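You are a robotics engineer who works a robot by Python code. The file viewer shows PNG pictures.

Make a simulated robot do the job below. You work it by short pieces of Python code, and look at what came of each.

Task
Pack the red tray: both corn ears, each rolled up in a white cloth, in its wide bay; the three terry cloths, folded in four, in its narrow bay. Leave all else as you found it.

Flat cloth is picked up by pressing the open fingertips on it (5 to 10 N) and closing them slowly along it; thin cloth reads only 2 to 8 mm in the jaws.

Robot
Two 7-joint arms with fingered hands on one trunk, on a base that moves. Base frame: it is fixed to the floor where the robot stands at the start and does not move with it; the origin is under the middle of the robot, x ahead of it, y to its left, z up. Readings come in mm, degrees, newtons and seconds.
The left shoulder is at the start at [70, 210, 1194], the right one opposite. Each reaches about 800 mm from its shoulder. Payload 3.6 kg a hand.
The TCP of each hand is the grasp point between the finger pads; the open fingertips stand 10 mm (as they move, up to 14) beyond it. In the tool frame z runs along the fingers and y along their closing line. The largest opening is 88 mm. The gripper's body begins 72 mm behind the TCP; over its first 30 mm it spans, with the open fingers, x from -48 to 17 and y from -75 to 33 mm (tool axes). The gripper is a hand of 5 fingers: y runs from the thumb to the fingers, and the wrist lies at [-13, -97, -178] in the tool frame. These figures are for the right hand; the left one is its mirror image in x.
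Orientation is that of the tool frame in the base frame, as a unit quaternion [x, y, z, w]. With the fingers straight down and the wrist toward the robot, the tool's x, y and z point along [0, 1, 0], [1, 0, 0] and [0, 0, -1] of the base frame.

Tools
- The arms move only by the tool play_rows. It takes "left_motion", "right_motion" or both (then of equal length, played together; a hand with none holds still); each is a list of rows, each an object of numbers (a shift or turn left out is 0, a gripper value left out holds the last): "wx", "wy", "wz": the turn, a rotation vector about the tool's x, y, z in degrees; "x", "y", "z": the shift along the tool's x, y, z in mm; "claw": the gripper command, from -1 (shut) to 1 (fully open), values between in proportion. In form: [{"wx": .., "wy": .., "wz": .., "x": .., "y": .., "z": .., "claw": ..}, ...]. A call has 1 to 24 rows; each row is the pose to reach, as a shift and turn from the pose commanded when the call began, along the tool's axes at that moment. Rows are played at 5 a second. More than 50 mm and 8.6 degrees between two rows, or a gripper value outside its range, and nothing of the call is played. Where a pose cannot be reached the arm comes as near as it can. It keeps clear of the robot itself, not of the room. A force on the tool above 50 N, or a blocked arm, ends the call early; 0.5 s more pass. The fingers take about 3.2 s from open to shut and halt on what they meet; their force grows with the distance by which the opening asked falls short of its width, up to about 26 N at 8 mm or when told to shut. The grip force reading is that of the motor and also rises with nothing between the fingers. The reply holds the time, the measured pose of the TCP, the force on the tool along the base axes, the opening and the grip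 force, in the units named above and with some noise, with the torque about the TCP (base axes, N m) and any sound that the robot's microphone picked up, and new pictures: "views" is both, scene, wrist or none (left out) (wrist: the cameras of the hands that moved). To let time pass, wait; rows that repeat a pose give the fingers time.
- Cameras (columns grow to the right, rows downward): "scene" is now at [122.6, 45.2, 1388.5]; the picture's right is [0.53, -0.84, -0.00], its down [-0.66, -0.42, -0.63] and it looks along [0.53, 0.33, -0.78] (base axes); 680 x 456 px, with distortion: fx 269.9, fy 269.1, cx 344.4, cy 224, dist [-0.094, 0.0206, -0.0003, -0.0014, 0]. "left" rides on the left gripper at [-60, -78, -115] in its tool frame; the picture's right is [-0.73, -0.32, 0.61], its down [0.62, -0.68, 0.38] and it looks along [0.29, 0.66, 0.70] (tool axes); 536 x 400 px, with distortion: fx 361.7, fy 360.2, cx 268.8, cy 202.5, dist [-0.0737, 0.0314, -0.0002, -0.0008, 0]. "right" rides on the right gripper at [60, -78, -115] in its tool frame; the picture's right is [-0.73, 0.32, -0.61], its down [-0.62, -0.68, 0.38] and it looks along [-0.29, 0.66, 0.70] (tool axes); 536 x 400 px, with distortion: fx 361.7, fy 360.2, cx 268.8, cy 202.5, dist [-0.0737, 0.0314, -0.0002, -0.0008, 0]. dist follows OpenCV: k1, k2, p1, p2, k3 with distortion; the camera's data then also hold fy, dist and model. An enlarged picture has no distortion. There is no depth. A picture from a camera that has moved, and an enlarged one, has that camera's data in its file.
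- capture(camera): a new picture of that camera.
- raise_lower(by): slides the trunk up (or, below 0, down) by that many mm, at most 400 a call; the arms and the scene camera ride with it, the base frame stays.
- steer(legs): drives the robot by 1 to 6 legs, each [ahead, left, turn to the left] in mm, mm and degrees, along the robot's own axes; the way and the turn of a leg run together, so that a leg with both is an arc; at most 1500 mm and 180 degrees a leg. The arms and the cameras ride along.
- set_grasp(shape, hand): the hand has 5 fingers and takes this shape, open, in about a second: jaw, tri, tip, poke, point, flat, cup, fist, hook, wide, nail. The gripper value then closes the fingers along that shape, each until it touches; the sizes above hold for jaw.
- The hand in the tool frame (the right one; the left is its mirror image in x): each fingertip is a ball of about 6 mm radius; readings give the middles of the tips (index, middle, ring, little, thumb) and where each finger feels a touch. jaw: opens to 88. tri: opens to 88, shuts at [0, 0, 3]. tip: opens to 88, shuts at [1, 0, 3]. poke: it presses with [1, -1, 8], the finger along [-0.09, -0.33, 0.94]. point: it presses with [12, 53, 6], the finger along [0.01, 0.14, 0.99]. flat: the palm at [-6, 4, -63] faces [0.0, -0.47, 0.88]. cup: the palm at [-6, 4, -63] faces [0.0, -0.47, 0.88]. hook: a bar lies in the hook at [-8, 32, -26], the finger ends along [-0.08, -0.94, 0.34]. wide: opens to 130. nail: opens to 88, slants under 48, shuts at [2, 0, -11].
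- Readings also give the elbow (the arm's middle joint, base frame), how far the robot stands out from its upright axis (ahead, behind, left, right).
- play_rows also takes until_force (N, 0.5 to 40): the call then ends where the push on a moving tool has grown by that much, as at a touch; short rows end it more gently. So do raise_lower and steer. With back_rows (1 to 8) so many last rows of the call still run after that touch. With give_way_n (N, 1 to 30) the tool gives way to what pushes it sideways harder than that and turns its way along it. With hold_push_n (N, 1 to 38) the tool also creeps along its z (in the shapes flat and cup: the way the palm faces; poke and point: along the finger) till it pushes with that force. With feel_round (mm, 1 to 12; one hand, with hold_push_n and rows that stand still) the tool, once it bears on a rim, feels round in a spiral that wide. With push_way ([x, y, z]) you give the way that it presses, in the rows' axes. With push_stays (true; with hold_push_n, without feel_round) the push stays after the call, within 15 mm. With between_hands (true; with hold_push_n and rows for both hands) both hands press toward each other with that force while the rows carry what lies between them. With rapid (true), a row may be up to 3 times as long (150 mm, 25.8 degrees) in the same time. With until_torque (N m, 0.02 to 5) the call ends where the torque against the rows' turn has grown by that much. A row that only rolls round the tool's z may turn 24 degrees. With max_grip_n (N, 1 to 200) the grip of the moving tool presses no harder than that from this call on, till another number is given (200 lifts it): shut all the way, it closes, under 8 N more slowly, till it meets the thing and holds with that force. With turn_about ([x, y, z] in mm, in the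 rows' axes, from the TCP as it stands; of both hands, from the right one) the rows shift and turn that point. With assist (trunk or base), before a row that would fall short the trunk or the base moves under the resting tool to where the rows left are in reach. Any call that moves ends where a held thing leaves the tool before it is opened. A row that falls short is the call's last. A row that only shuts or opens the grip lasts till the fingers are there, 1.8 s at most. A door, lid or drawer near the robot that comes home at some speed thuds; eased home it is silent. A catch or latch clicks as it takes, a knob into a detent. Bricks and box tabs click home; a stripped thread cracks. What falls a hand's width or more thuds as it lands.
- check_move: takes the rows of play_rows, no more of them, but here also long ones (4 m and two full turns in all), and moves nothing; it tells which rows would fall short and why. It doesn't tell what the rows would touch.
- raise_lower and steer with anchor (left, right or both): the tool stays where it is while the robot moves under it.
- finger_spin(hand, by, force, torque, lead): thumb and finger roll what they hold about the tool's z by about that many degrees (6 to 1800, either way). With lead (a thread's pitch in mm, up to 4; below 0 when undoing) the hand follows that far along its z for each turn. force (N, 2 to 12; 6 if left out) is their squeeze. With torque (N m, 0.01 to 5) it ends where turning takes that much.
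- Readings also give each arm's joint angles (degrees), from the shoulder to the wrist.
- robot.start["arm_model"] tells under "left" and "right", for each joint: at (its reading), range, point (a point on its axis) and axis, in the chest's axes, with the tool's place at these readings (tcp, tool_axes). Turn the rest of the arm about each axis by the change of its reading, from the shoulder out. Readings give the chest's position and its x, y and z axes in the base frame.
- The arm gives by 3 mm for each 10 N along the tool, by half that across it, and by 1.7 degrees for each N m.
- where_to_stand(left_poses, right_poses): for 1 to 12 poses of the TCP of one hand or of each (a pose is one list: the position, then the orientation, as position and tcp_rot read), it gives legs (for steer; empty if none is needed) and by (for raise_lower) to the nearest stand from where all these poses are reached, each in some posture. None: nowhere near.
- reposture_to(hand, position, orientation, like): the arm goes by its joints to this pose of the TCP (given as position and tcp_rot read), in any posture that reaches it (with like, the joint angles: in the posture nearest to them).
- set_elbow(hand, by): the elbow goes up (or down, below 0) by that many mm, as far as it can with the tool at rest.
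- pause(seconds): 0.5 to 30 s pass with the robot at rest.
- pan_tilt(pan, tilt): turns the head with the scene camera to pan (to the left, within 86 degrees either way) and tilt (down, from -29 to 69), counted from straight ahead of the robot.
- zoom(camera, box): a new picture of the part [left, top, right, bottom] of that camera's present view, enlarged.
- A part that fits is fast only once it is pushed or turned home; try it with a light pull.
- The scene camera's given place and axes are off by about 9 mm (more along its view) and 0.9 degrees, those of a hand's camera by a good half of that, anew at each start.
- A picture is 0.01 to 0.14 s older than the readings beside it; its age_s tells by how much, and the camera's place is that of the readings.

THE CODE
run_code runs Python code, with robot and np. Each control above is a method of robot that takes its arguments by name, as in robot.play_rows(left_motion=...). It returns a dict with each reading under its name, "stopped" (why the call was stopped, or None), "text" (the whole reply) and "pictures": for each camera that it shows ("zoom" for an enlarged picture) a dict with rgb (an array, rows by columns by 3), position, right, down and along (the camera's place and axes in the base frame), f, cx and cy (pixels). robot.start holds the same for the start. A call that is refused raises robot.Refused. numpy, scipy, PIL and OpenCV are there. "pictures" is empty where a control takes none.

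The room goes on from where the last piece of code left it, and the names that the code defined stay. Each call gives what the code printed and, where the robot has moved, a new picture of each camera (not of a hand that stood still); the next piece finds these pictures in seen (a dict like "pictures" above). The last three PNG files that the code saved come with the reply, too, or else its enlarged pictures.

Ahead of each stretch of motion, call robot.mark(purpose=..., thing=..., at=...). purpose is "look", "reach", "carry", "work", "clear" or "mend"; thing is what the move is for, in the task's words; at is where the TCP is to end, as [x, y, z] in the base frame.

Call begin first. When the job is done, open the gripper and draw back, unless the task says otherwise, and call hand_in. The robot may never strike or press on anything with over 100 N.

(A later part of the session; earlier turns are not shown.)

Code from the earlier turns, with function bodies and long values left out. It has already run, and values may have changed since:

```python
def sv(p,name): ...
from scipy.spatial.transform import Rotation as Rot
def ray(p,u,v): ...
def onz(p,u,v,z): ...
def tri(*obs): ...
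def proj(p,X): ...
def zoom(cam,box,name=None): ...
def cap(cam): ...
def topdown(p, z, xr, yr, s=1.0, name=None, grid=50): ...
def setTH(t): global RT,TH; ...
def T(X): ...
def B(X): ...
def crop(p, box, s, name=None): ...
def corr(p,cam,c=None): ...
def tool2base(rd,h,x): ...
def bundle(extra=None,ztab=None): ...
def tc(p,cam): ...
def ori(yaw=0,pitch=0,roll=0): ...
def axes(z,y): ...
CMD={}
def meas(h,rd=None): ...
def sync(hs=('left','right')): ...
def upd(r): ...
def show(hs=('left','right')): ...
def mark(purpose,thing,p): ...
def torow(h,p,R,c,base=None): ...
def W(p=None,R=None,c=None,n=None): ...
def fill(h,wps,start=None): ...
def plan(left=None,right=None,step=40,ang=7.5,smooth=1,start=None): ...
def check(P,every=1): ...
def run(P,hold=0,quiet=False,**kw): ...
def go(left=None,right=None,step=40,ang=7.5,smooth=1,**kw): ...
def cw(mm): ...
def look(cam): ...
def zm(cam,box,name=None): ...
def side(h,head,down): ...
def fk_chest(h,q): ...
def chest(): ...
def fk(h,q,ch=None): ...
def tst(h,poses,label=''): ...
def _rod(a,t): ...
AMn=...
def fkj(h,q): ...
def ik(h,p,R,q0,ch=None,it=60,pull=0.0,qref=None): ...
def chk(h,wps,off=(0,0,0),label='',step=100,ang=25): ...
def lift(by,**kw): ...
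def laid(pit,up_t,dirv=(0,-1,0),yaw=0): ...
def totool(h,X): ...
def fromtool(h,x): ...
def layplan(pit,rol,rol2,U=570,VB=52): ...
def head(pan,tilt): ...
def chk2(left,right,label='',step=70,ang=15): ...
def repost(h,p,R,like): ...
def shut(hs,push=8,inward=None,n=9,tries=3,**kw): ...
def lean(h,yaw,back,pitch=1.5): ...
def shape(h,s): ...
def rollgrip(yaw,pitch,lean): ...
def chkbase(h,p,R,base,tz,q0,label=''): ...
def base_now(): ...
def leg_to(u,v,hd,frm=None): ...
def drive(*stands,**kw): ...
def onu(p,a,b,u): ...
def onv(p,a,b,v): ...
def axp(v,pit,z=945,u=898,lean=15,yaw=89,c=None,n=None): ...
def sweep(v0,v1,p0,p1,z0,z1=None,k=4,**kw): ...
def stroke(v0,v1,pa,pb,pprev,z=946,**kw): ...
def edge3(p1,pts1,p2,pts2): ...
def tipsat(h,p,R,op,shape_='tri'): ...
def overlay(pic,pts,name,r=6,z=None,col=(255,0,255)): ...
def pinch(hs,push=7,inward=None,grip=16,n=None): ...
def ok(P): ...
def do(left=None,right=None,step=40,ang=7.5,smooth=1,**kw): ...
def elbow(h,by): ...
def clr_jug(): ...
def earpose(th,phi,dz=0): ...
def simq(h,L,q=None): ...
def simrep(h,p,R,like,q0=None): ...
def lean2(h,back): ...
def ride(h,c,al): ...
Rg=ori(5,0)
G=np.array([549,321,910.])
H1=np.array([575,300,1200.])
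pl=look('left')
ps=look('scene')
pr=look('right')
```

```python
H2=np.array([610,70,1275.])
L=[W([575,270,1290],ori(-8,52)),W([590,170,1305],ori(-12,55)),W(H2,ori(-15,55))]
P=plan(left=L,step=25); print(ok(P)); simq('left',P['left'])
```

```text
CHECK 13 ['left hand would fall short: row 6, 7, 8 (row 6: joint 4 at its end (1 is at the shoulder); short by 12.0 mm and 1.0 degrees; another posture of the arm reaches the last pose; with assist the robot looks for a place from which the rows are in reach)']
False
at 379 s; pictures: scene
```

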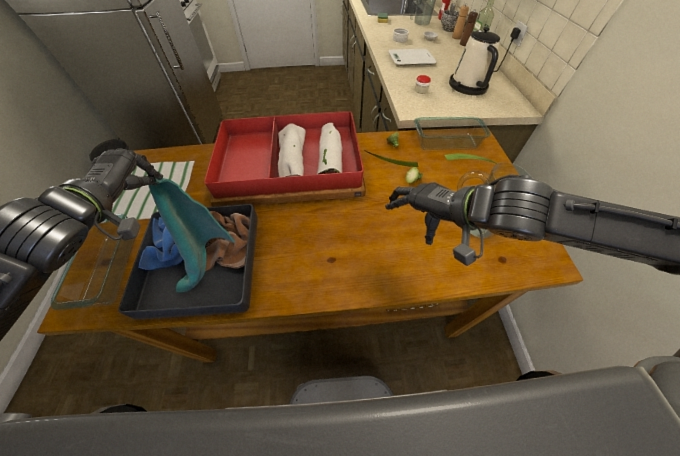

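```python
H2=np.array([625,70,1270.])
L=[W([605,270,1280],ori(-12,48)),W([618,170,1295],ori(-20,50)),W(H2,ori(-25,50))]
P=plan(left=L,step=25); print(ok(P)); print(simq('left',P['left']))
```

```text
True
[(array([ -9. ,  62. ,  12.7, 136.5,  28.8, -47. ,  41.2]), np.float64(0.001489525429318553), array([ 166. ,  474.1, 1203.2])), (array([ -5.2,  62.6,  11.1, 136. ,  29.1, -44.7,  41.4]), np.float64(0.0014805798631374978), array([ 175.7,  475. , 1205.9])), (array([ -0.7,  62.9,   8.5, 135.3,  29.1, -42.8,  41.6]), np.float64(0.0020908882974566643), array([ 186.7,  475.2, 1208.1])), (array([  4.9,  62.7,   4. , 135. ,  28.5, -42.2,  42. ]), np.float64(0.0015573471102120436), array([ 200.4,  473.5, 1208.1])), (array([ 11.4,  61.2,  -2.1, 135.3,  27.4, -43.4,  42.2]), np.float64(0.003453966218654172), array([ 217.4,  468.3, 1204.2])), (array([ 17.5,  58.6,  -8.1, 135.5,  26.3, -45.4,  41.8]), np.float64(0.007822939036400986), array([ 236.2,  459.5, 1197.2])), (array([ 22.7,  55.3, -13.2, 135.5,  25.3, -47.5,  40.8]), np.float64(0.007916676705571073), array([ 255.2,  448.2, 1189.2])), (array([ 26.6,  51.6, -17.5, 135.3,  23.7, -49.4,  39.8]), np.float64(0.006524869878410919), array([ 272.6,  434.5, 1180. ])), (array([ 29. ,  47.6, -21.3, 134.9,  21.2, -51.1,  39.1]), np.float64(0.0051864553803300925), array([ 287.2,  418.8, 1169.5])), (array([ 30.7,  43.5, -24.8, 134.3,  18.3, -52.5,  38.4]), np.float64(0.004338267201625878), array([ 299.7,  401.8, 1159.1])), (array([ 32. ,  39.6, -28.1, 133.4,  15.5, -53.5,  37.8]), np.float64(0.0036956917367237303), array([ 310.7,  384.3, 1149.9])), (array([ 33.1,  35.8, -31.1, 132.1,  12.8, -54.1,  37.2]), np.float64(0.003272405855796935), array([ 320.5,  366.4, 1141.8]))]
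at 379 s; pictures: scene
```

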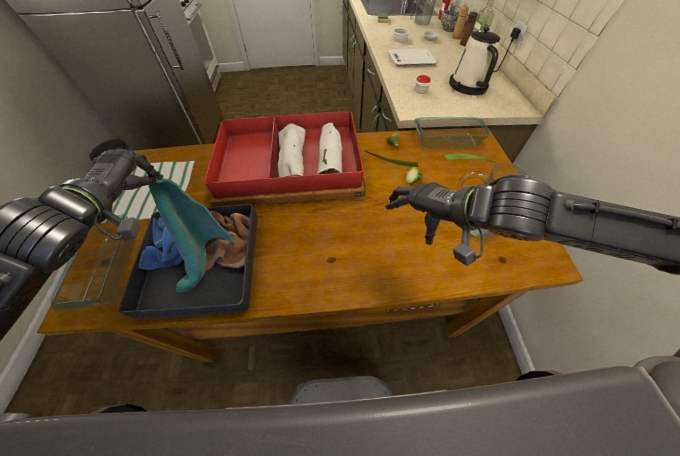

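```python
mark('carry','green terry cloth',H2)
r=run(P,hold=3)
robot.pause(seconds=1.0)
ps=look('scene'); sv(ps,'s.png')
pz=zm('scene',[170,100,390,300],'z.png')
pr=look('right'); sv(pr,'r.png')
```

```text
left_mean force: [1.2, -3.12, 1.32] / right_mean force: [1.25, -1.05, -0.95] / left joints allow a turn about the tool's z of: [300.0, -40.0]
left: p=[ 623.5   67.8 1268.4] z=[0.69, -0.32, -0.65] y=[0.58, -0.28, 0.76] F=[ 0.2 -3.   1.2] w=0.0 gf=16.6 q=[32.6, 35.2, -30.8, 132.7, 13.1, -54.8, 35.9] elbow=[ 318.9  364.  1139. ]
t 382.3 stopped None trunk z 1343.8
at 385 s; pictures: scene, left, s.png, z.png, r.png
```

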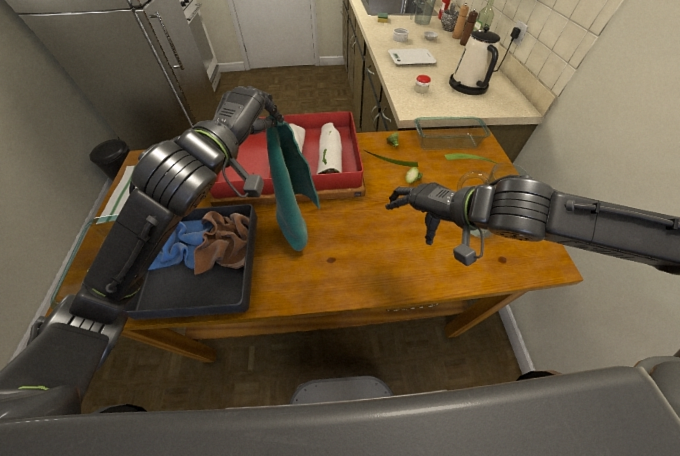

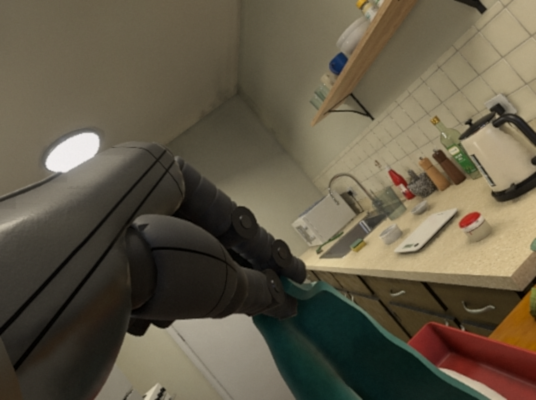

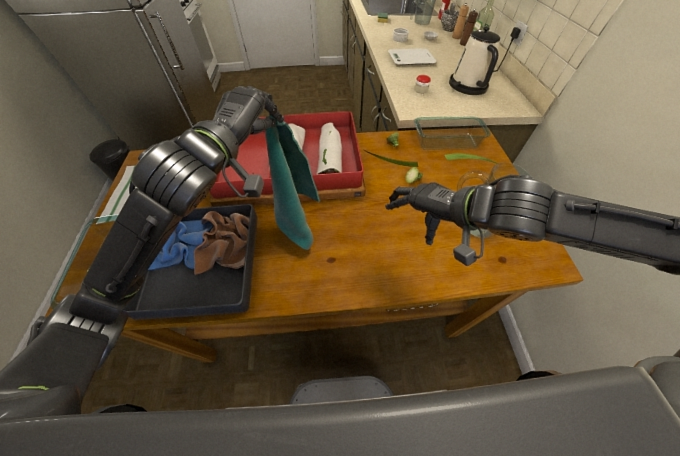

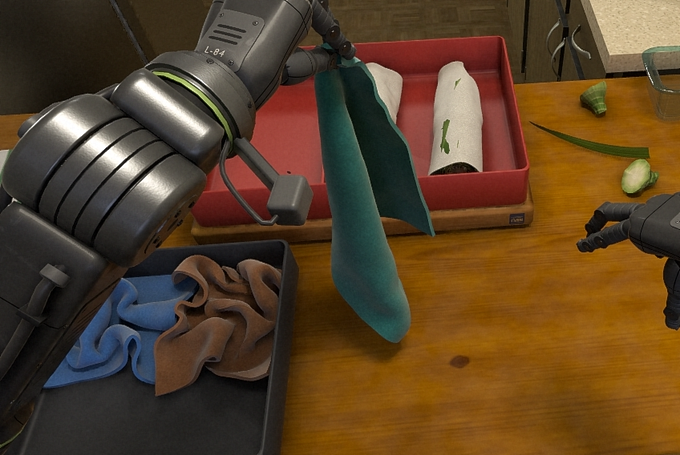

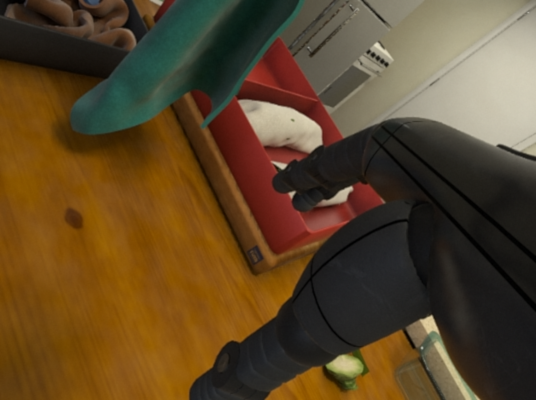

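```python
robot.pause(seconds=3.0)
pr=look('right'); pz=zm('scene',[240,105,370,265],'z.png'); pr2=look('right')
prz=crop(pr2,[40,0,320,180],2.5,'r.png')
print(np.abs(pr['rgb'].astype(int)-pr2['rgb']).mean())
sv(crop(pr,[40,0,320,180],2.5),'r0.png')
```

```text
6.19726368159204
at 391 s; pictures: scene, z.png, r.png, r0.png
```

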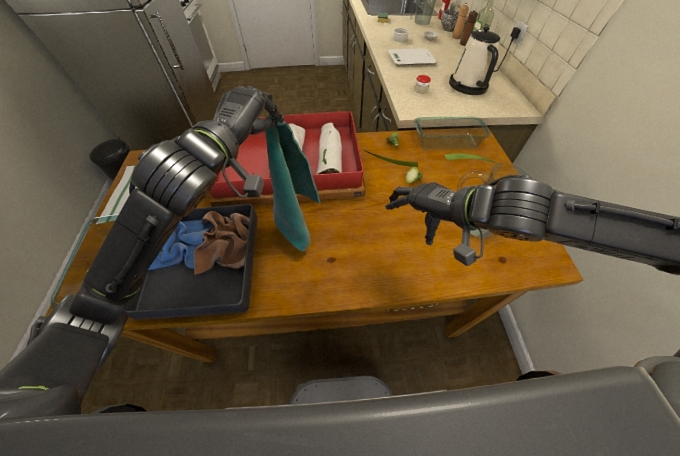

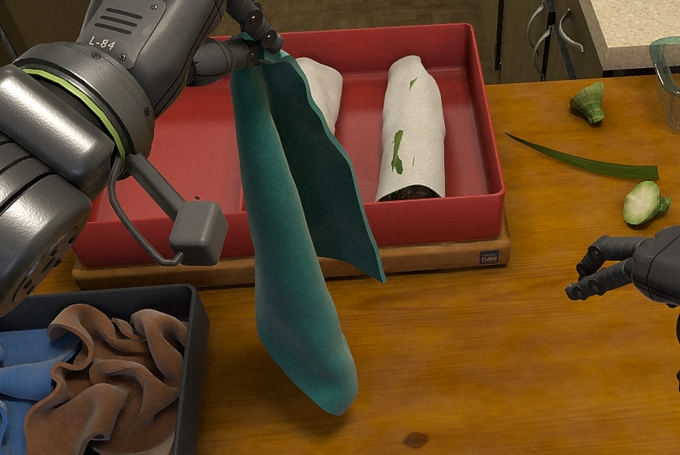

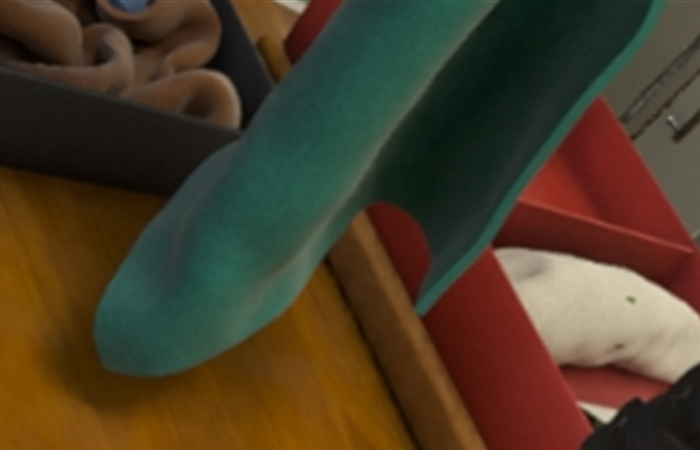

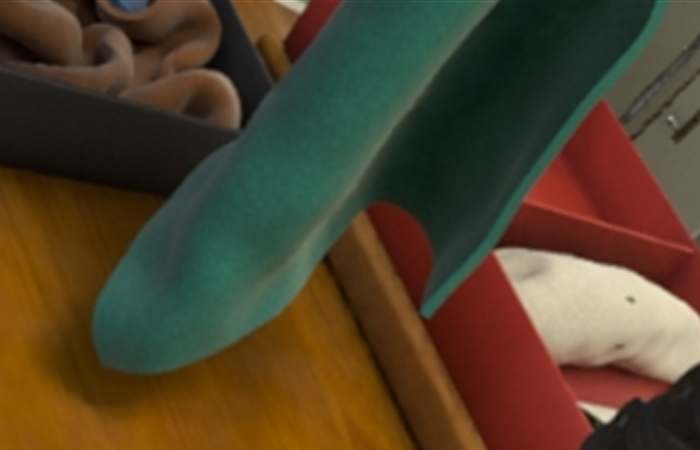

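```python
C=tri((pz,384,281),(prz,424,315)); print(C)
print('bottom',tri((pz,338,414),(prz,106,368)))
e1=edge3(pz,[(384,281),(378,250),(366,222),(357,195),(353,170),(335,140)],prz,[(424,315),(450,285),(490,240),(520,195),(560,145),(600,95),(650,35),(665,0)]); print(e1)
e2=edge3(pz,[(384,281),(365,274),(348,263),(330,257),(318,256)],prz,[(419,310),(420,290),(430,262),(426,235),(410,213),(385,202),(368,207)]); print(e2)
```

```text
(array([ 639.7,    9.2, 1016. ]), [1.5, 1.5])
bottom (array([574.4,  64.7, 896.8]), [1.1, 1.1])
[(array([ 639.7,    9.2, 1016. ]), 1.5), (array([ 644. ,   12.2, 1050.8]), 0.1), (array([ 647.1,   19.5, 1082.5]), 0.0), (array([ 649.6,   24. , 1110.8]), 0.1), (array([ 646.2,   24. , 1140.2]), 0.0), (array([ 656.7,   36.2, 1159. ]), 1.8)]
[(array([ 599.9,    7.4, 1062.5]), 0.0), (array([ 619.9,   23.8, 1048.7]), 0.0), (array([ 666. ,   42.3, 1010.7]), 0.0), (array([691.7,  61.7, 991.1]), 0.0), (array([717.5,  77.6, 964.4]), 0.0)]
at 391 s; pictures: none, as the robot has not moved
```

```python
for z in (1020,1012,1004):
    print(z,[onz(pz,*a,z).round(0).tolist() for a in [(384,281),(365,274),(348,263),(330,257),(318,256)]])
    print(z,[onz(prz,*a,z).round(0).tolist() for a in [(419,310),(420,290),(430,262),(426,235),(410,213),(385,202),(368,207)]])
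print(pz['position'],prz['position'])
```

```text
1020 [[635.0, 10.0, 1020.0], [644.0, 26.0, 1020.0], [658.0, 41.0, 1020.0], [666.0, 58.0, 1020.0], [668.0, 68.0, 1020.0]]
1020 [[635.0, 8.0, 1020.0], [642.0, 19.0, 1020.0], [657.0, 37.0, 1020.0], [663.0, 53.0, 1020.0], [660.0, 65.0, 1020.0], [647.0, 67.0, 1020.0], [635.0, 61.0, 1020.0]]
1012 [[641.0, 10.0, 1012.0], [651.0, 27.0, 1012.0], [665.0, 42.0, 1012.0], [673.0, 59.0, 1012.0], [675.0, 70.0, 1012.0]]
1012 [[646.0, 16.0, 1012.0], [652.0, 27.0, 1012.0], [668.0, 45.0, 1012.0], [675.0, 63.0, 1012.0], [671.0, 75.0, 1012.0], [658.0, 78.0, 1012.0], [645.0, 71.0, 1012.0]]
1004 [[648.0, 10.0, 1004.0], [657.0, 28.0, 1004.0], [672.0, 43.0, 1004.0], [680.0, 60.0, 1004.0], [682.0, 71.0, 1004.0]]
1004 [[656.0, 23.0, 1004.0], [663.0, 35.0, 1004.0], [679.0, 54.0, 1004.0], [686.0, 72.0, 1004.0], [683.0, 85.0, 1004.0], [669.0, 88.0, 1004.0], [656.0, 81.0, 1004.0]]
[ 214.8  -16.9 1533.1] [ 383.9 -178.4 1212.2]
at 391 s; pictures: none, as the robot has not moved
```

```python
Rr=side('right',58,18)
Gr=np.array([640,10,1015.])+17*np.array([0.55,0.83,0])+17*np.array([0.13,0.1,0.98])
pre=Gr-55*Rr.apply([0,0,1])
print(Gr,pre)
P=plan(right=[W(pre,Rr,cw(38))]); print(ok(P))
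for q,e,el in simq('right',P['right']): print(q,round(e,1),el)
for like in ([20,30,-30,110,0,-30,0],[30,40,-50,120,-30,-40,0],[10,30,-20,110,-40,-20,20]):
    simrep('right',pre,Rr,like)
print(AMn['right']['rg'])
```

```text
[ 651.6   25.8 1031.7] [ 623.8  -18.5 1048.7]
True
[ 60.4  72.3 -78.2 138.9  39.4 -42.1  48.7] 0.0 [ 262.4 -504.9 1289.3]
[ 57.1  70.2 -77.  136.9  33.9 -40.   57.6] 0.0 [ 267.8 -500.4 1278.2]
[ 53.3  67.9 -75.2 134.9  28.  -38.5  66.8] 0.0 [ 272.6 -495.  1264.8]
[ 49.   65.2 -72.8 132.8  22.  -37.6  75.7] 0.0 [ 276.4 -488.3 1249.1]
[ 44.4  62.2 -69.9 130.6  16.  -37.3  84.2] 0.0 [ 279. -480. 1231.]
[ 39.7  58.7 -66.7 128.4  10.3 -37.3  92. ] 0.0 [ 279.9 -469.7 1210.8]
[ 35.1  54.8 -63.4 125.9   4.9 -37.6  99. ] 0.0 [ 279.2 -457.2 1189.1]
[ 30.7  50.5 -60.1 123.4  -0.1 -38.  105.2] 0.0 [ 276.8 -442.  1166.4]
[ 26.6  45.7 -56.8 120.6  -4.8 -38.3 110.8] 0.0 [ 272.8 -424.  1143.6]
[ 22.8  40.5 -53.7 117.7  -9.4 -38.4 115.8] 0.0 [ 267.3 -402.8 1121.4]
[ 19.4  35.  -50.6 114.5 -13.9 -38.3 120.5] 0.0 [ 260.5 -378.6 1100.6]
[ 16.5  29.1 -47.7 111.  -18.5 -37.9 125. ] 0.0 [ 253.  -351.4 1082. ]
[ 13.8  22.8 -44.7 107.3 -23.2 -37.1 129.5] 0.0 [ 245.1 -321.3 1066.4]
right [ -4.8 -16.4  -7.3 107.3  15.8 -33.3  45.7] 0.0 elbow [ 160.9 -130.6 1049.3]
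   [[493, -163, 1119], [518, -79, 1133], [538, -8, 1160], [563, 33, 1186], [598, 37, 1187], [627, 13, 1143], [624, -19, 1049]]
right [ -1.5  -2.3 -18.2 107.3   2.1 -30.8  74.1] 0.0 elbow [ 175.6 -199.6 1037.1]
   [[493, -163, 1119], [521, -94, 1126], [543, -33, 1140], [567, 8, 1153], [595, 20, 1151], [620, 8, 1119], [624, -19, 1049]]
right [ -3.   -7.1 -14.4 107.3   7.2 -31.3  63.9] 0.0 elbow [ 168.8 -175.6 1039.3]
   [[493, -163, 1119], [520, -89, 1128], [541, -24, 1146], [565, 17, 1163], [595, 27, 1163], [622, 11, 1127], [624, -19, 1049]]
[[ -66.  170.]
 [ -23.  147.]
 [-147.  147.]
 [   2.  144.]
 [-164.  164.]
 [ -81.   81.]
 [-172.  172.]]
at 391 s; pictures: scene
```

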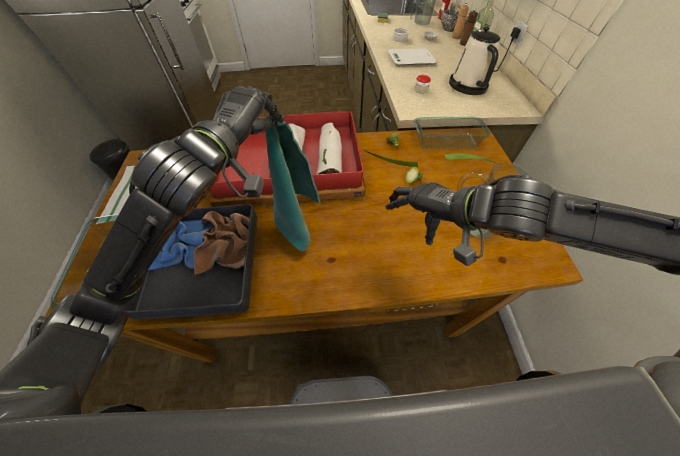

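```python
mark('reach','green terry cloth corner',Gr)
r=run(P,hold=1)
pr=look('right'); sv(pr,'r.png')
pz=zm('scene',[265,150,365,250],'z.png')
```

```text
right joints allow a turn about the tool's z of: [100.0, -310.0]
right: p=[ 624.3  -19.  1048.8] z=[0.51, 0.81, -0.31] y=[0.85, -0.53, -0.0] F=[ 1.9 -2.5 -3.2] w=38.2 gf=0.1 q=[13.2, 22.5, -43.9, 107.5, -23.1, -36.9, 128.6] elbow=[ 241.5 -319.1 1066. ]
t 394.0 stopped None trunk z 1344.4
at 395 s; pictures: scene, right, r.png, z.png
```

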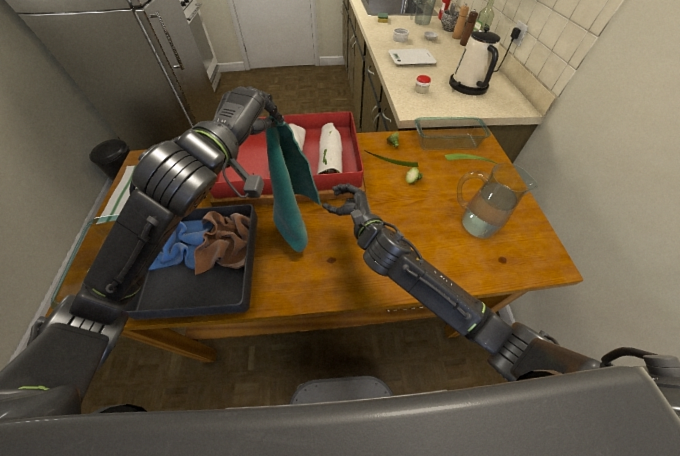

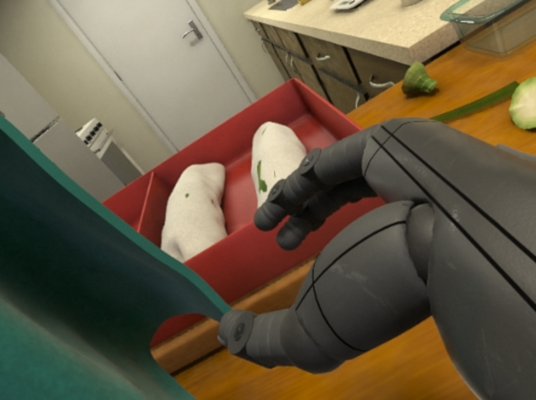

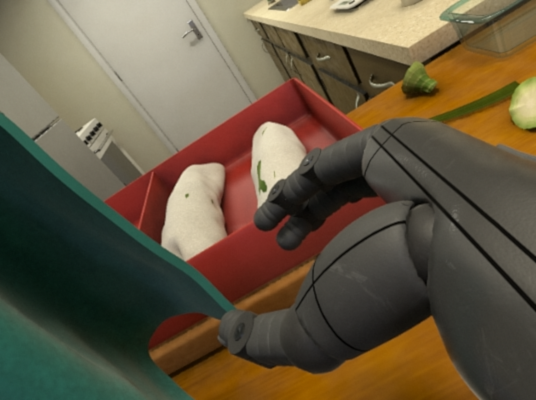

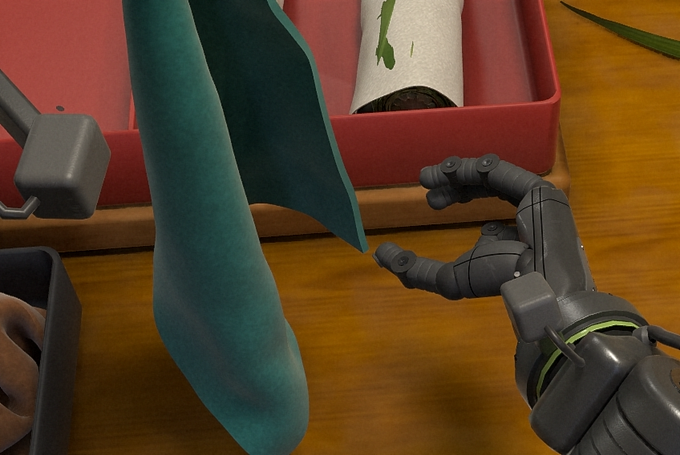

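```python
e1=edge3(pz,[(365,250),(360,225),(354,192),(335,145),(322,100)],pr,[(240,320),(228,308),(205,286),(185,267),(150,245),(100,208),(50,165),(0,118)]); print(e1)
for X,e in e1: print(Rr.inv().apply(X-Gr).round(1))
print(proj(pr,np.array([[640,10,1015.],Gr])),proj(pz,np.array([[640,10,1015.],Gr])))
```

```text
[(array([ 628.9,    8.3, 1024.7]), 2.9), (array([ 638.3,   11.2, 1030.3]), 0.0), (array([ 639.8,   12.5, 1055.4]), 0.1), (array([ 640.7,   19.2, 1090.1]), 0.1), (array([ 640.4,   22.5, 1121.6]), 0.0)]
[-14.9  -9.9 -23.4]
[ -7.3  -3.5 -18. ]
[ 17.2  -2.9 -24. ]
[ 52.1  -5.7 -28.9]
[ 82.8  -7.7 -36.1]
[[246.4 321.2]
 [200.2 299.9]] [[364.2 240.4]
 [332.3 206.2]]
at 395 s; pictures: none, as the robot has not moved
```

```python
Gr2=Gr+Rr.apply([-1,-3,-2])
do(right=[W(Gr2,n=4)],quiet=True)
r=shut(['right'],0,n=8,max_grip_n=16)
pr=look('right'); sv(pr,'r.png')
pz=zm('scene',[265,150,365,250],'z.png')
```

```text
right joints allow a turn about the tool's z of: [110.0, -30.0]
shut: None [('right', 0.0, 16.1)]
right: p=[ 648.4   24.1 1031.4] z=[0.51, 0.8, -0.31] y=[0.85, -0.53, 0.0] F=[ 2.1 -2.6 -3.3] w=0.0 gf=16.1 q=[15.9, 13.1, -44.4, 96.6, -27.5, -34.1, 128.2] elbow=[ 258.  -270.8 1059. ]
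t 400.1 stopped None trunk z 1344.4
at 400 s; pictures: scene, right, r.png, z.png
```

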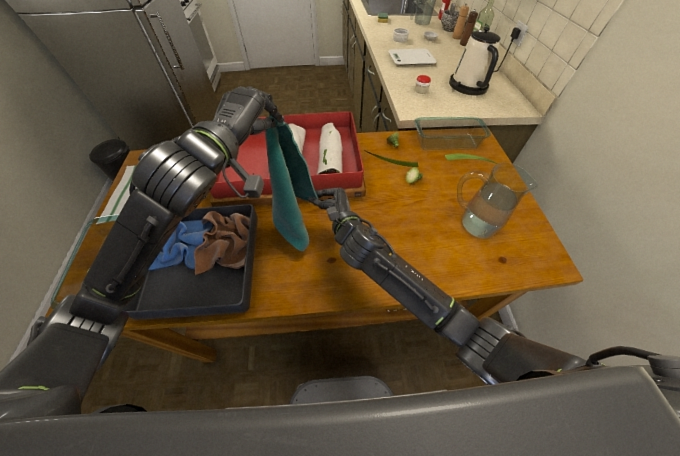

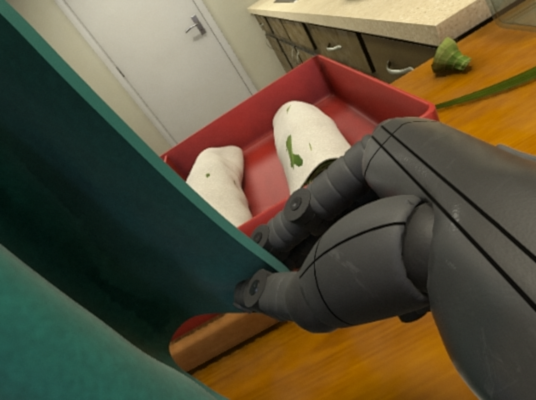

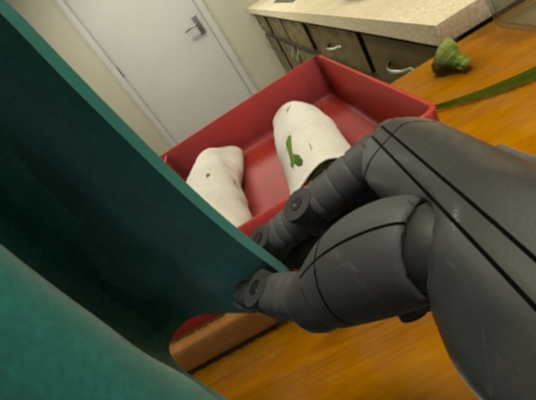

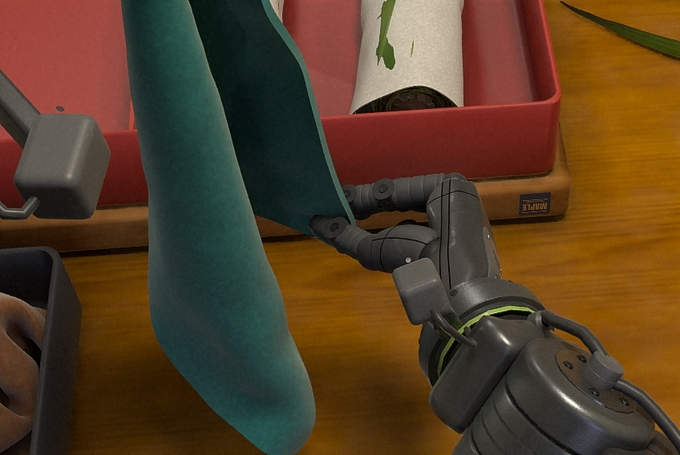

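```python
from scipy.spatial.transform import Slerp
def level(M1,d1,RL,RR,n=6):
    pL,RL0=CMD['left']; pR,RR0=CMD['right']; M0=(pL+pR)/2; D0=pL-pR; l0=np.linalg.norm(D0); D0=D0/l0
    D1=np.array(d1,float); l1=np.linalg.norm(D1); D1/=l1
    ax=np.cross(D0,D1); an=np.arccos(D0@D1); ax/=np.linalg.norm(ax)
    sl=Slerp([0,1],Rot.concatenate([RL0,RL])); sr=Slerp([0,1],Rot.concatenate([RR0,RR]))
    L=[];R_=[]
    for f in np.linspace(0,1,n+1)[1:]:
        d=Rot.from_rotvec(ax*an*f).apply(D0)*(l0+(l1-l0)*f-8*np.sin(np.pi*f)); M=M0+(np.array(M1,float)-M0)*f
        L.append(W(M+d/2,sl(f))); R_.append(W(M-d/2,sr(f)))
    return L,R_
RL=ori(0,28,-30); RR=ori(0,28,5)
L,R_=level([600,-10,1170],[0,240,0],RL,RR)
P=plan(L,R_,step=30); print(ok(P),len(P['left']))
for h in P:
    for q,e,el in simq(h,P[h])[::3]+simq(h,P[h])[-1:]: print(h,q,round(e,1),el)
```

```text
True 10
left [ 31.3  36.4 -28.7 132.9  15.3 -55.2  37.9] 0.0 [ 314.3  370.6 1139.5]
left [ 26.6  39.6 -24.  133.8  21.3 -56.1  42.7] 0.0 [ 293.1  386.4 1138.2]
left [ 21.2  40.5 -21.2 133.2  24.5 -55.9  47.1] 0.0 [ 272.   391.2 1130.1]
left [ 16.3  38.6 -20.8 131.3  25.2 -55.6  50.9] 0.0 [ 255.1  383.3 1115.5]
left [ 16.3  38.6 -20.8 131.3  25.2 -55.6  50.9] 0.0 [ 255.1  383.3 1115.5]
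right [ 18.5  18.8 -47.2 101.4 -22.6 -39.2 122.7] 0.0 [ 269.2 -299.2 1068.9]
right [ 26.8  33.1 -52.8 115.  -10.4 -53.4 106.2] 0.0 [ 292.9 -369.  1111.9]
right [ 36.9  42.4 -56.4 125.8  -0.4 -67.2  89.1] 0.0 [ 314.1 -409.6 1159.8]
right [ 54.1  48.  -65.2 133.6   8.9 -81.   75.6] 0.0 [ 344.5 -431.5 1222.6]
right [ 54.1  48.  -65.2 133.6   8.9 -81.   75.6] 0.0 [ 344.5 -431.5 1222.6]
at 400 s; pictures: scene
```

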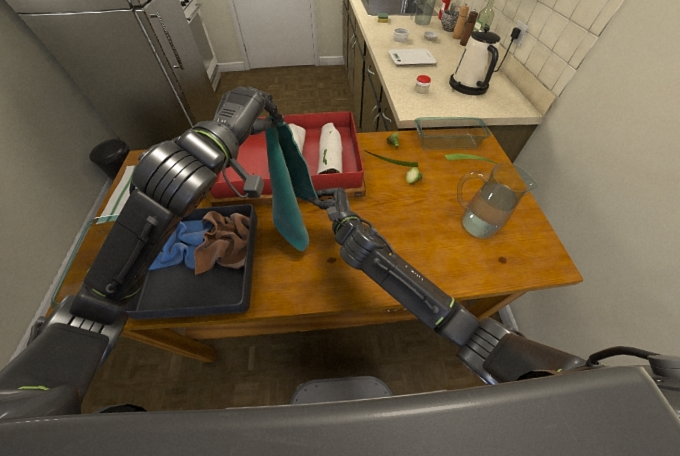

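```python
show()
RL=ori(0,35,-30); RR=ori(0,35,15)
L,R_=level([590,-10,1165],[0,240,0],RL,RR)
P=plan(L,R_,step=30); print(ok(P),len(P['left']))
for h in P:
    for q,e,el in simq(h,P[h])[::3]+simq(h,P[h])[-1:]: print(h,q,round(e,1),el)
```

```text
left: p=[ 623.7   69.  1268.2] z=[0.69, -0.32, -0.65] y=[0.58, -0.28, 0.76] F=[ 0.2 -2.7  1. ] w=0.0 gf=16.4 q=[32.5, 35.3, -30.8, 132.7, 13.1, -54.7, 36.0] elbow=[ 318.9  364.  1140. ]
right: p=[ 648.4   24.1 1031.4] z=[0.51, 0.8, -0.31] y=[0.85, -0.53, 0.0] F=[ 2.1 -2.6 -3.3] w=0.0 gf=16.1 q=[15.9, 13.1, -44.4, 96.6, -27.5, -34.1, 128.2] elbow=[ 258.  -270.8 1059. ]
t 400.1 stopped None trunk z 1344.4
True 9
left [ 30.4  36.7 -28.4 133.3  14.8 -54.3  38.1] 0.0 [ 310.7  371.8 1137.8]
left [ 22.6  40.2 -22.9 134.9  18.5 -52.2  43.3] 0.0 [ 277.7  389.2 1131.5]
left [ 14.   40.3 -19.8 134.6  18.8 -49.   47.8] 0.0 [ 244.9  390.8 1117.6]
left [  9.   38.1 -19.4 133.4  17.4 -47.   50.2] 0.0 [ 225.7  382.  1104.3]
right [ 17.6  19.  -46.6 101.6 -24.2 -37.8 123.3] 0.0 [ 264.9 -300.4 1067.5]
right [ 23.6  35.3 -51.5 116.4 -15.7 -48.2 108.4] 0.0 [ 277.7 -379.2 1110.2]
right [ 32.2  47.7 -55.1 129.1  -7.6 -58.1  92. ] 0.0 [ 288.8 -431.5 1163.8]
right [ 39.5  53.2 -56.9 136.3  -1.7 -64.9  79.9] 0.0 [ 296.7 -451.6 1197.5]
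at 400 s; pictures: scene
```

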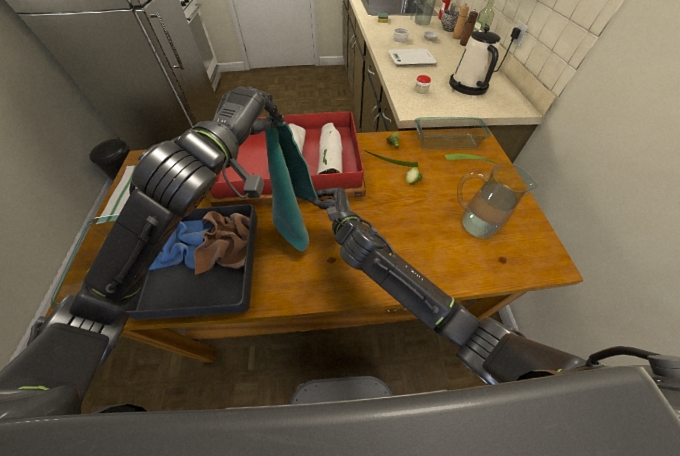

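```python
mark('work','green terry cloth',[590,-10,1165])
P=plan(L,R_,step=20,ang=5); assert ok(P)
r=run(P,hold=3)
ps=look('scene'); sv(ps,'s.png')
pz=zm('scene',[240,130,420,290],'z.png')
```

```text
left_mean force: [0.5, -4.21, 1.37] / right_mean force: [1.38, 0.62, -2.08] / left joints allow a turn about the tool's z of: [40.0, -30.0] / right joints allow a turn about the tool's z of: [10.0, -60.0]
left: p=[ 588.9  108.5 1163.5] z=[0.5, -0.5, -0.71] y=[0.82, -0.01, 0.57] F=[-0.3 -4.6  1.5] w=0.0 gf=16.0 q=[8.5, 37.7, -19.2, 133.7, 17.3, -47.1, 49.4] elbow=[ 222.7  380.3 1103. ]
right: p=[ 590.1 -131.9 1164.4] z=[0.55, 0.26, -0.79] y=[0.82, 0.0, 0.57] F=[ 1.8  0.3 -2.1] w=0.0 gf=16.0 q=[39.3, 53.5, -56.8, 136.5, -1.7, -64.7, 79.8] elbow=[ 293.6 -452.9 1199. ]
t 403.5 stopped None trunk z 1344.8
at 404 s; pictures: scene, right, left, s.png, z.png
```

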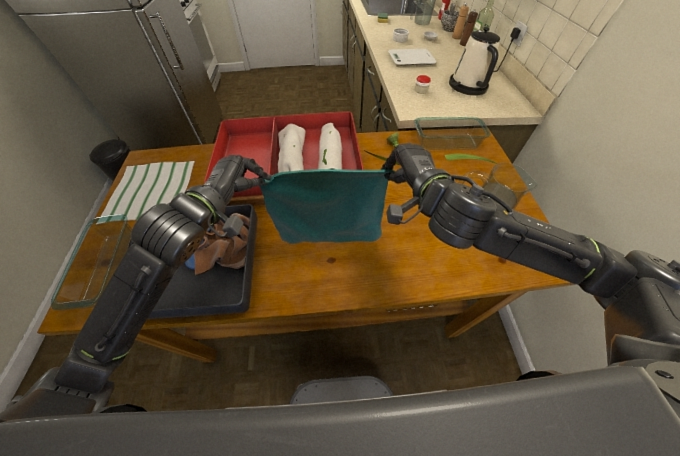

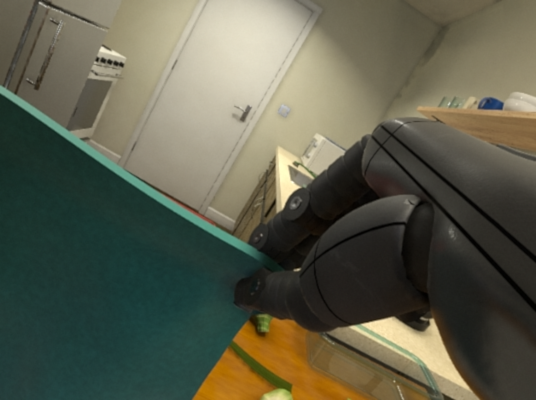

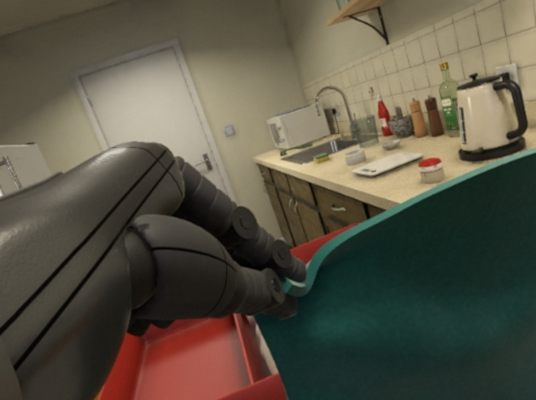

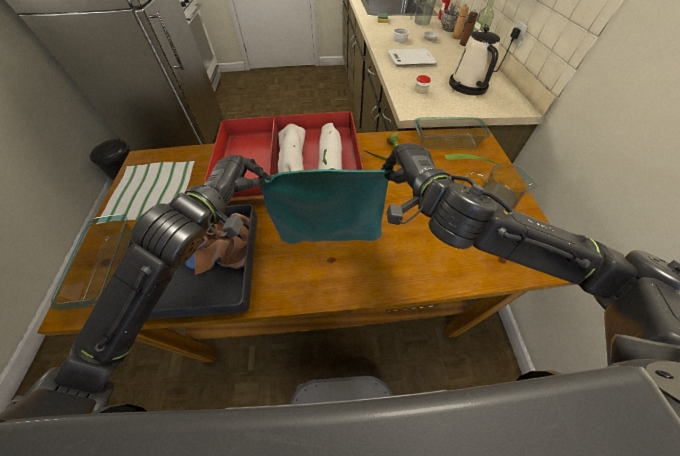

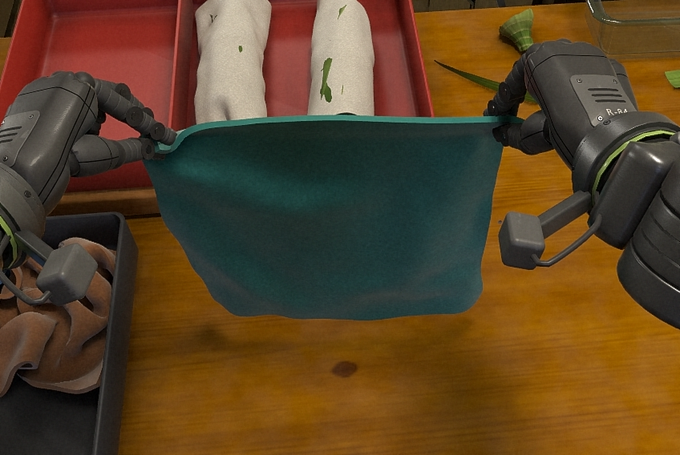

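```python
pz=zm('scene',[255,160,405,260],'z.png')
pr=look('right'); pl=look('left')
for u in (585,595,610):
    print(u,[onu(zm_:=pz,*a,u).round(0).tolist() for a in [(110,365),(340,372),(570,355)]])
```

```text
585 [[585.0, 123.0, 939.0], [585.0, -8.0, 914.0], [585.0, -146.0, 917.0]]
595 [[595.0, 127.0, 923.0], [595.0, -7.0, 898.0], [595.0, -149.0, 900.0]]
610 [[610.0, 133.0, 899.0], [610.0, -7.0, 873.0], [610.0, -154.0, 875.0]]
at 406 s; pictures: z.png
```

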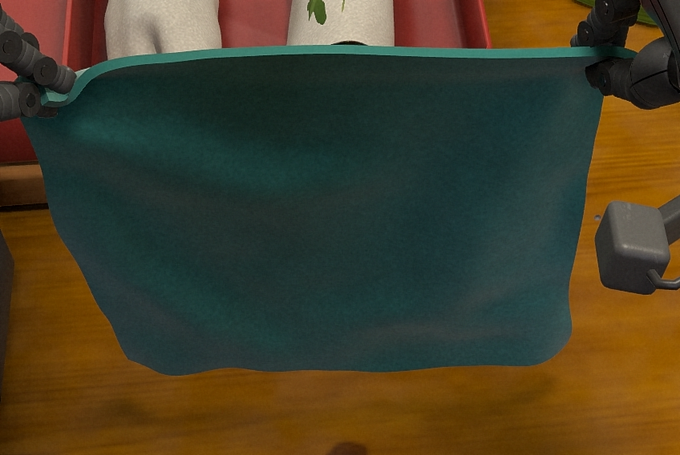

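```python
def two(pts,vL,vR,RLs,RRs):
    L=[];R_=[]
    for i,(u,z) in enumerate(pts):
        L.append(W([u,vL,z],RLs[i] if isinstance(RLs,list) else RLs)); R_.append(W([u,vR,z],RRs[i] if isinstance(RRs,list) else RRs))
    return L,R_
pts=[(555,1150),(565,1132),(610,1105),(705,1012)]
L,R_=two(pts,110,-131,[ori(0,35,-30),ori(0,33,-30),ori(0,30,-28),ori(0,25,-25)],[ori(0,35,15),ori(0,33,15),ori(0,30,15),ori(0,25,15)])
P=plan(L,R_,step=14); print(ok(P),len(P['left']))
for h in P:
    for q,e,el in simq(h,P[h])[::4]+simq(h,P[h])[-1:]: print(h,q,round(e,1),el)
```

```text
True 18
left [  5.6  38.1 -18.3 135.3  16.3 -46.3  50. ] 0.0 [ 211.2  381.6 1101.7]
left [  2.4  37.6 -19.2 133.2  14.7 -44.   49.7] 0.0 [ 197.4  379.1 1097.3]
left [  9.9  34.9 -23.6 121.8  16.6 -43.   47.2] 0.0 [ 230.2  365.5 1095.1]
left [ 15.3  32.  -27.4 109.6  17.9 -38.6  44.4] 0.0 [ 254.7  350.3 1093.8]
left [ 21.2  28.6 -31.3  96.   19.9 -33.7  41.3] 0.0 [ 282.7  332.9 1096.2]
left [ 22.9  27.7 -32.3  92.3  20.6 -32.3  40.4] 0.0 [ 290.3  328.1 1097.6]
right [ 37.5  53.9 -57.3 138.2  -4.  -65.7  80.8] 0.0 [ 289.3 -454.7 1195. ]
right [ 34.5  53.9 -58.9 136.2  -6.3 -63.5  82.3] 0.0 [ 280.9 -454.4 1187.4]
right [ 37.4  49.7 -59.9 124.3  -2.3 -57.   80.4] 0.0 [ 298.5 -439.  1180.4]
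right [ 38.9  45.  -61.3 111.9  -1.3 -49.8  79.3] 0.0 [ 313.2 -420.3 1170.4]
right [ 41.   39.5 -62.9  98.1   0.3 -42.3  77.8] 0.0 [ 331.3 -396.8 1162.4]
right [ 41.7  38.  -63.4  94.4   0.8 -40.4  77.3] 0.0 [ 336.3 -390.  1160.9]
at 406 s; pictures: scene
```

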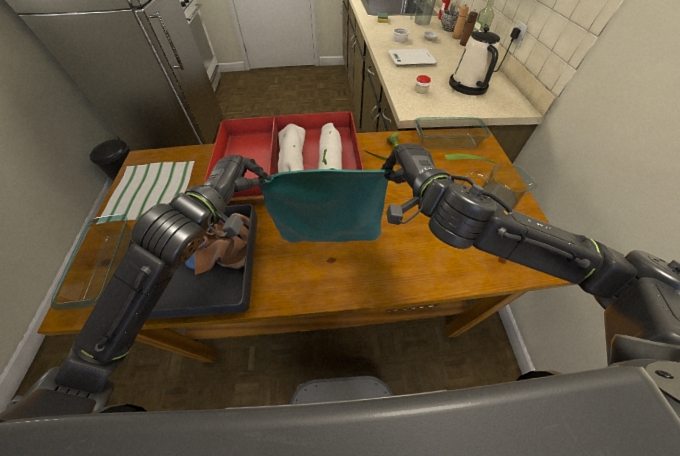

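```python
mark('work','green terry cloth',[705,-10,1012])
r=run(P,hold=1)
ps=look('scene')
pz=zm('scene',[250,170,410,290],'z.png')
topdown(pz,872,(480,760),(-220,200),2.0,'t.png')
```

```text
left joints allow a turn about the tool's z of: [20.0, -70.0] / right joints allow a turn about the tool's z of: [50.0, -330.0]
left: p=[ 704.5  108.6 1010.3] z=[0.39, -0.42, -0.82] y=[0.9, -0.0, 0.43] F=[-1.2 -5.2  1.2] w=0.0 gf=16.2 q=[22.3, 27.5, -32.1, 93.0, 19.5, -32.5, 40.7] elbow=[ 286.9  327.2 1096. ]
right: p=[ 705.2 -132.7 1011.5] z=[0.41, 0.26, -0.87] y=[0.9, -0.0, 0.43] F=[ 1.3  0.6 -1.3] w=0.0 gf=17.1 q=[41.2, 38.5, -63.1, 95.1, 0.0, -40.3, 77.9] elbow=[ 332.3 -392.1 1161. ]
t 409.9 stopped None trunk z 1344.9
at 410 s; pictures: scene, right, left, z.png, t.png
```

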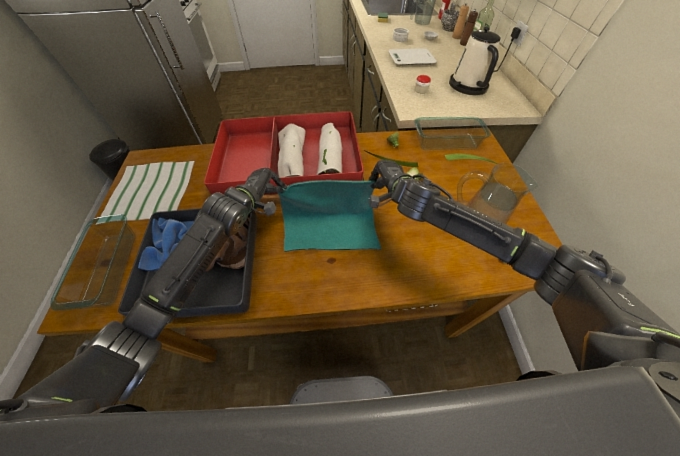

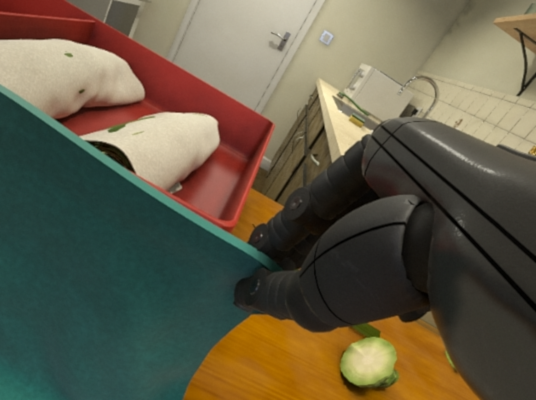

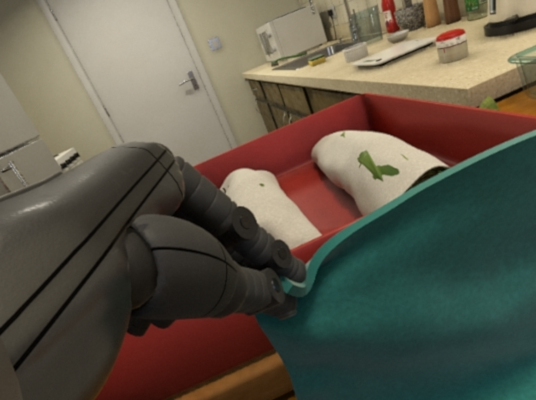

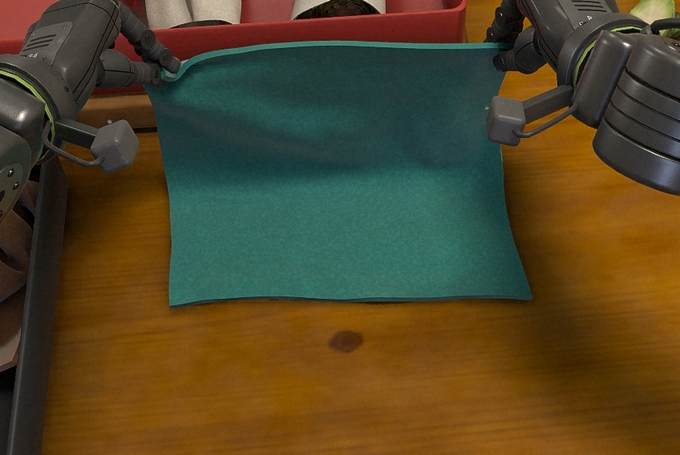

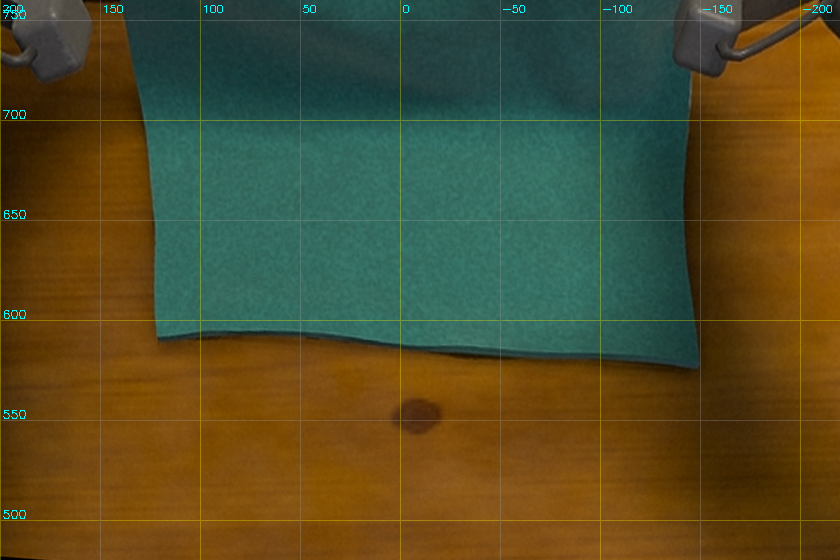

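```python
L=[W([705,110,995],ori(0,30,-25)),W([662,110,955],ori(0,37,-25)),W([622,110,912],ori(0,42,-25)),W([612,110,897],ori(0,42,-25))]
R_=[W([700,-131,995],ori(0,30,15)),W([650,-131,955],ori(0,37,15)),W([606,-132,912],ori(0,42,15)),W([595,-132,897],ori(0,42,15))]
mark('work','green terry cloth',[604,-10,897])
do(L,R_,step=14,hold=1)
pz=zm('scene',[250,170,410,290],'z.png')
topdown(pz,876,(480,760),(-220,200),2.0,'t.png')
```

```text
left resync 25.4 1.2
right resync 13.8 0.3
left joints allow a turn about the tool's z of: [280.0, -30.0] / right joints allow a turn about the tool's z of: [100.0, -130.0] / the left wrist leant on something, up to 51 N / hardest press of base, trunk or arm so far: 49 N / stops so far: 1 / stopped in row 13 (left hand): the arm was blocked (hand on something outside); the commanded pose is now the measured one
STOPPED stopped in row 13 (left hand): the arm was blocked (hand on something outside); the commanded pose is now the measured one
left: p=[625.8 108.1 918.2] z=[0.62, -0.42, -0.66] y=[0.73, -0.01, 0.68] F=[-0.9 -5.8  1.3] w=0.0 gf=16.3 q=[-1.0, 17.1, -20.7, 86.2, 0.1, 3.9, 33.5] elbow=[ 179.4  280.2 1047. ]
right: p=[ 603.7 -132.2  907.7] z=[0.64, 0.26, -0.72] y=[0.75, 0.0, 0.67] F=[ 2.   1.4 -1.5] w=0.0 gf=16.1 q=[5.2, 30.0, -44.7, 91.6, -71.9, -27.5, 114.8] elbow=[ 199.1 -356.2 1071. ]
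t 412.9 stopped stopped in row 13 (left hand): the arm was blocked (hand on something outside); the commanded pose is now the measured one trunk z 1344.1
Traceback (most recent call last):
  File "code160", line 4, in <module>
    do(L,R_,step=14,hold=1)
    ~~^^^^^^^^^^^^^^^^^^^^^
  File "code102", line 10, in do
    r=run(P,**kw); assert not r['stopped'] or 'until_force' in kw,'stopped'
                          ^^^^^^^^^^^^^^^^^^^^^^^^^^^^^^^^^^^^^^^
AssertionError: stopped
at 413 s; hardest press of base, trunk or arm so far: 49 N; pictures: scene, right, left
```

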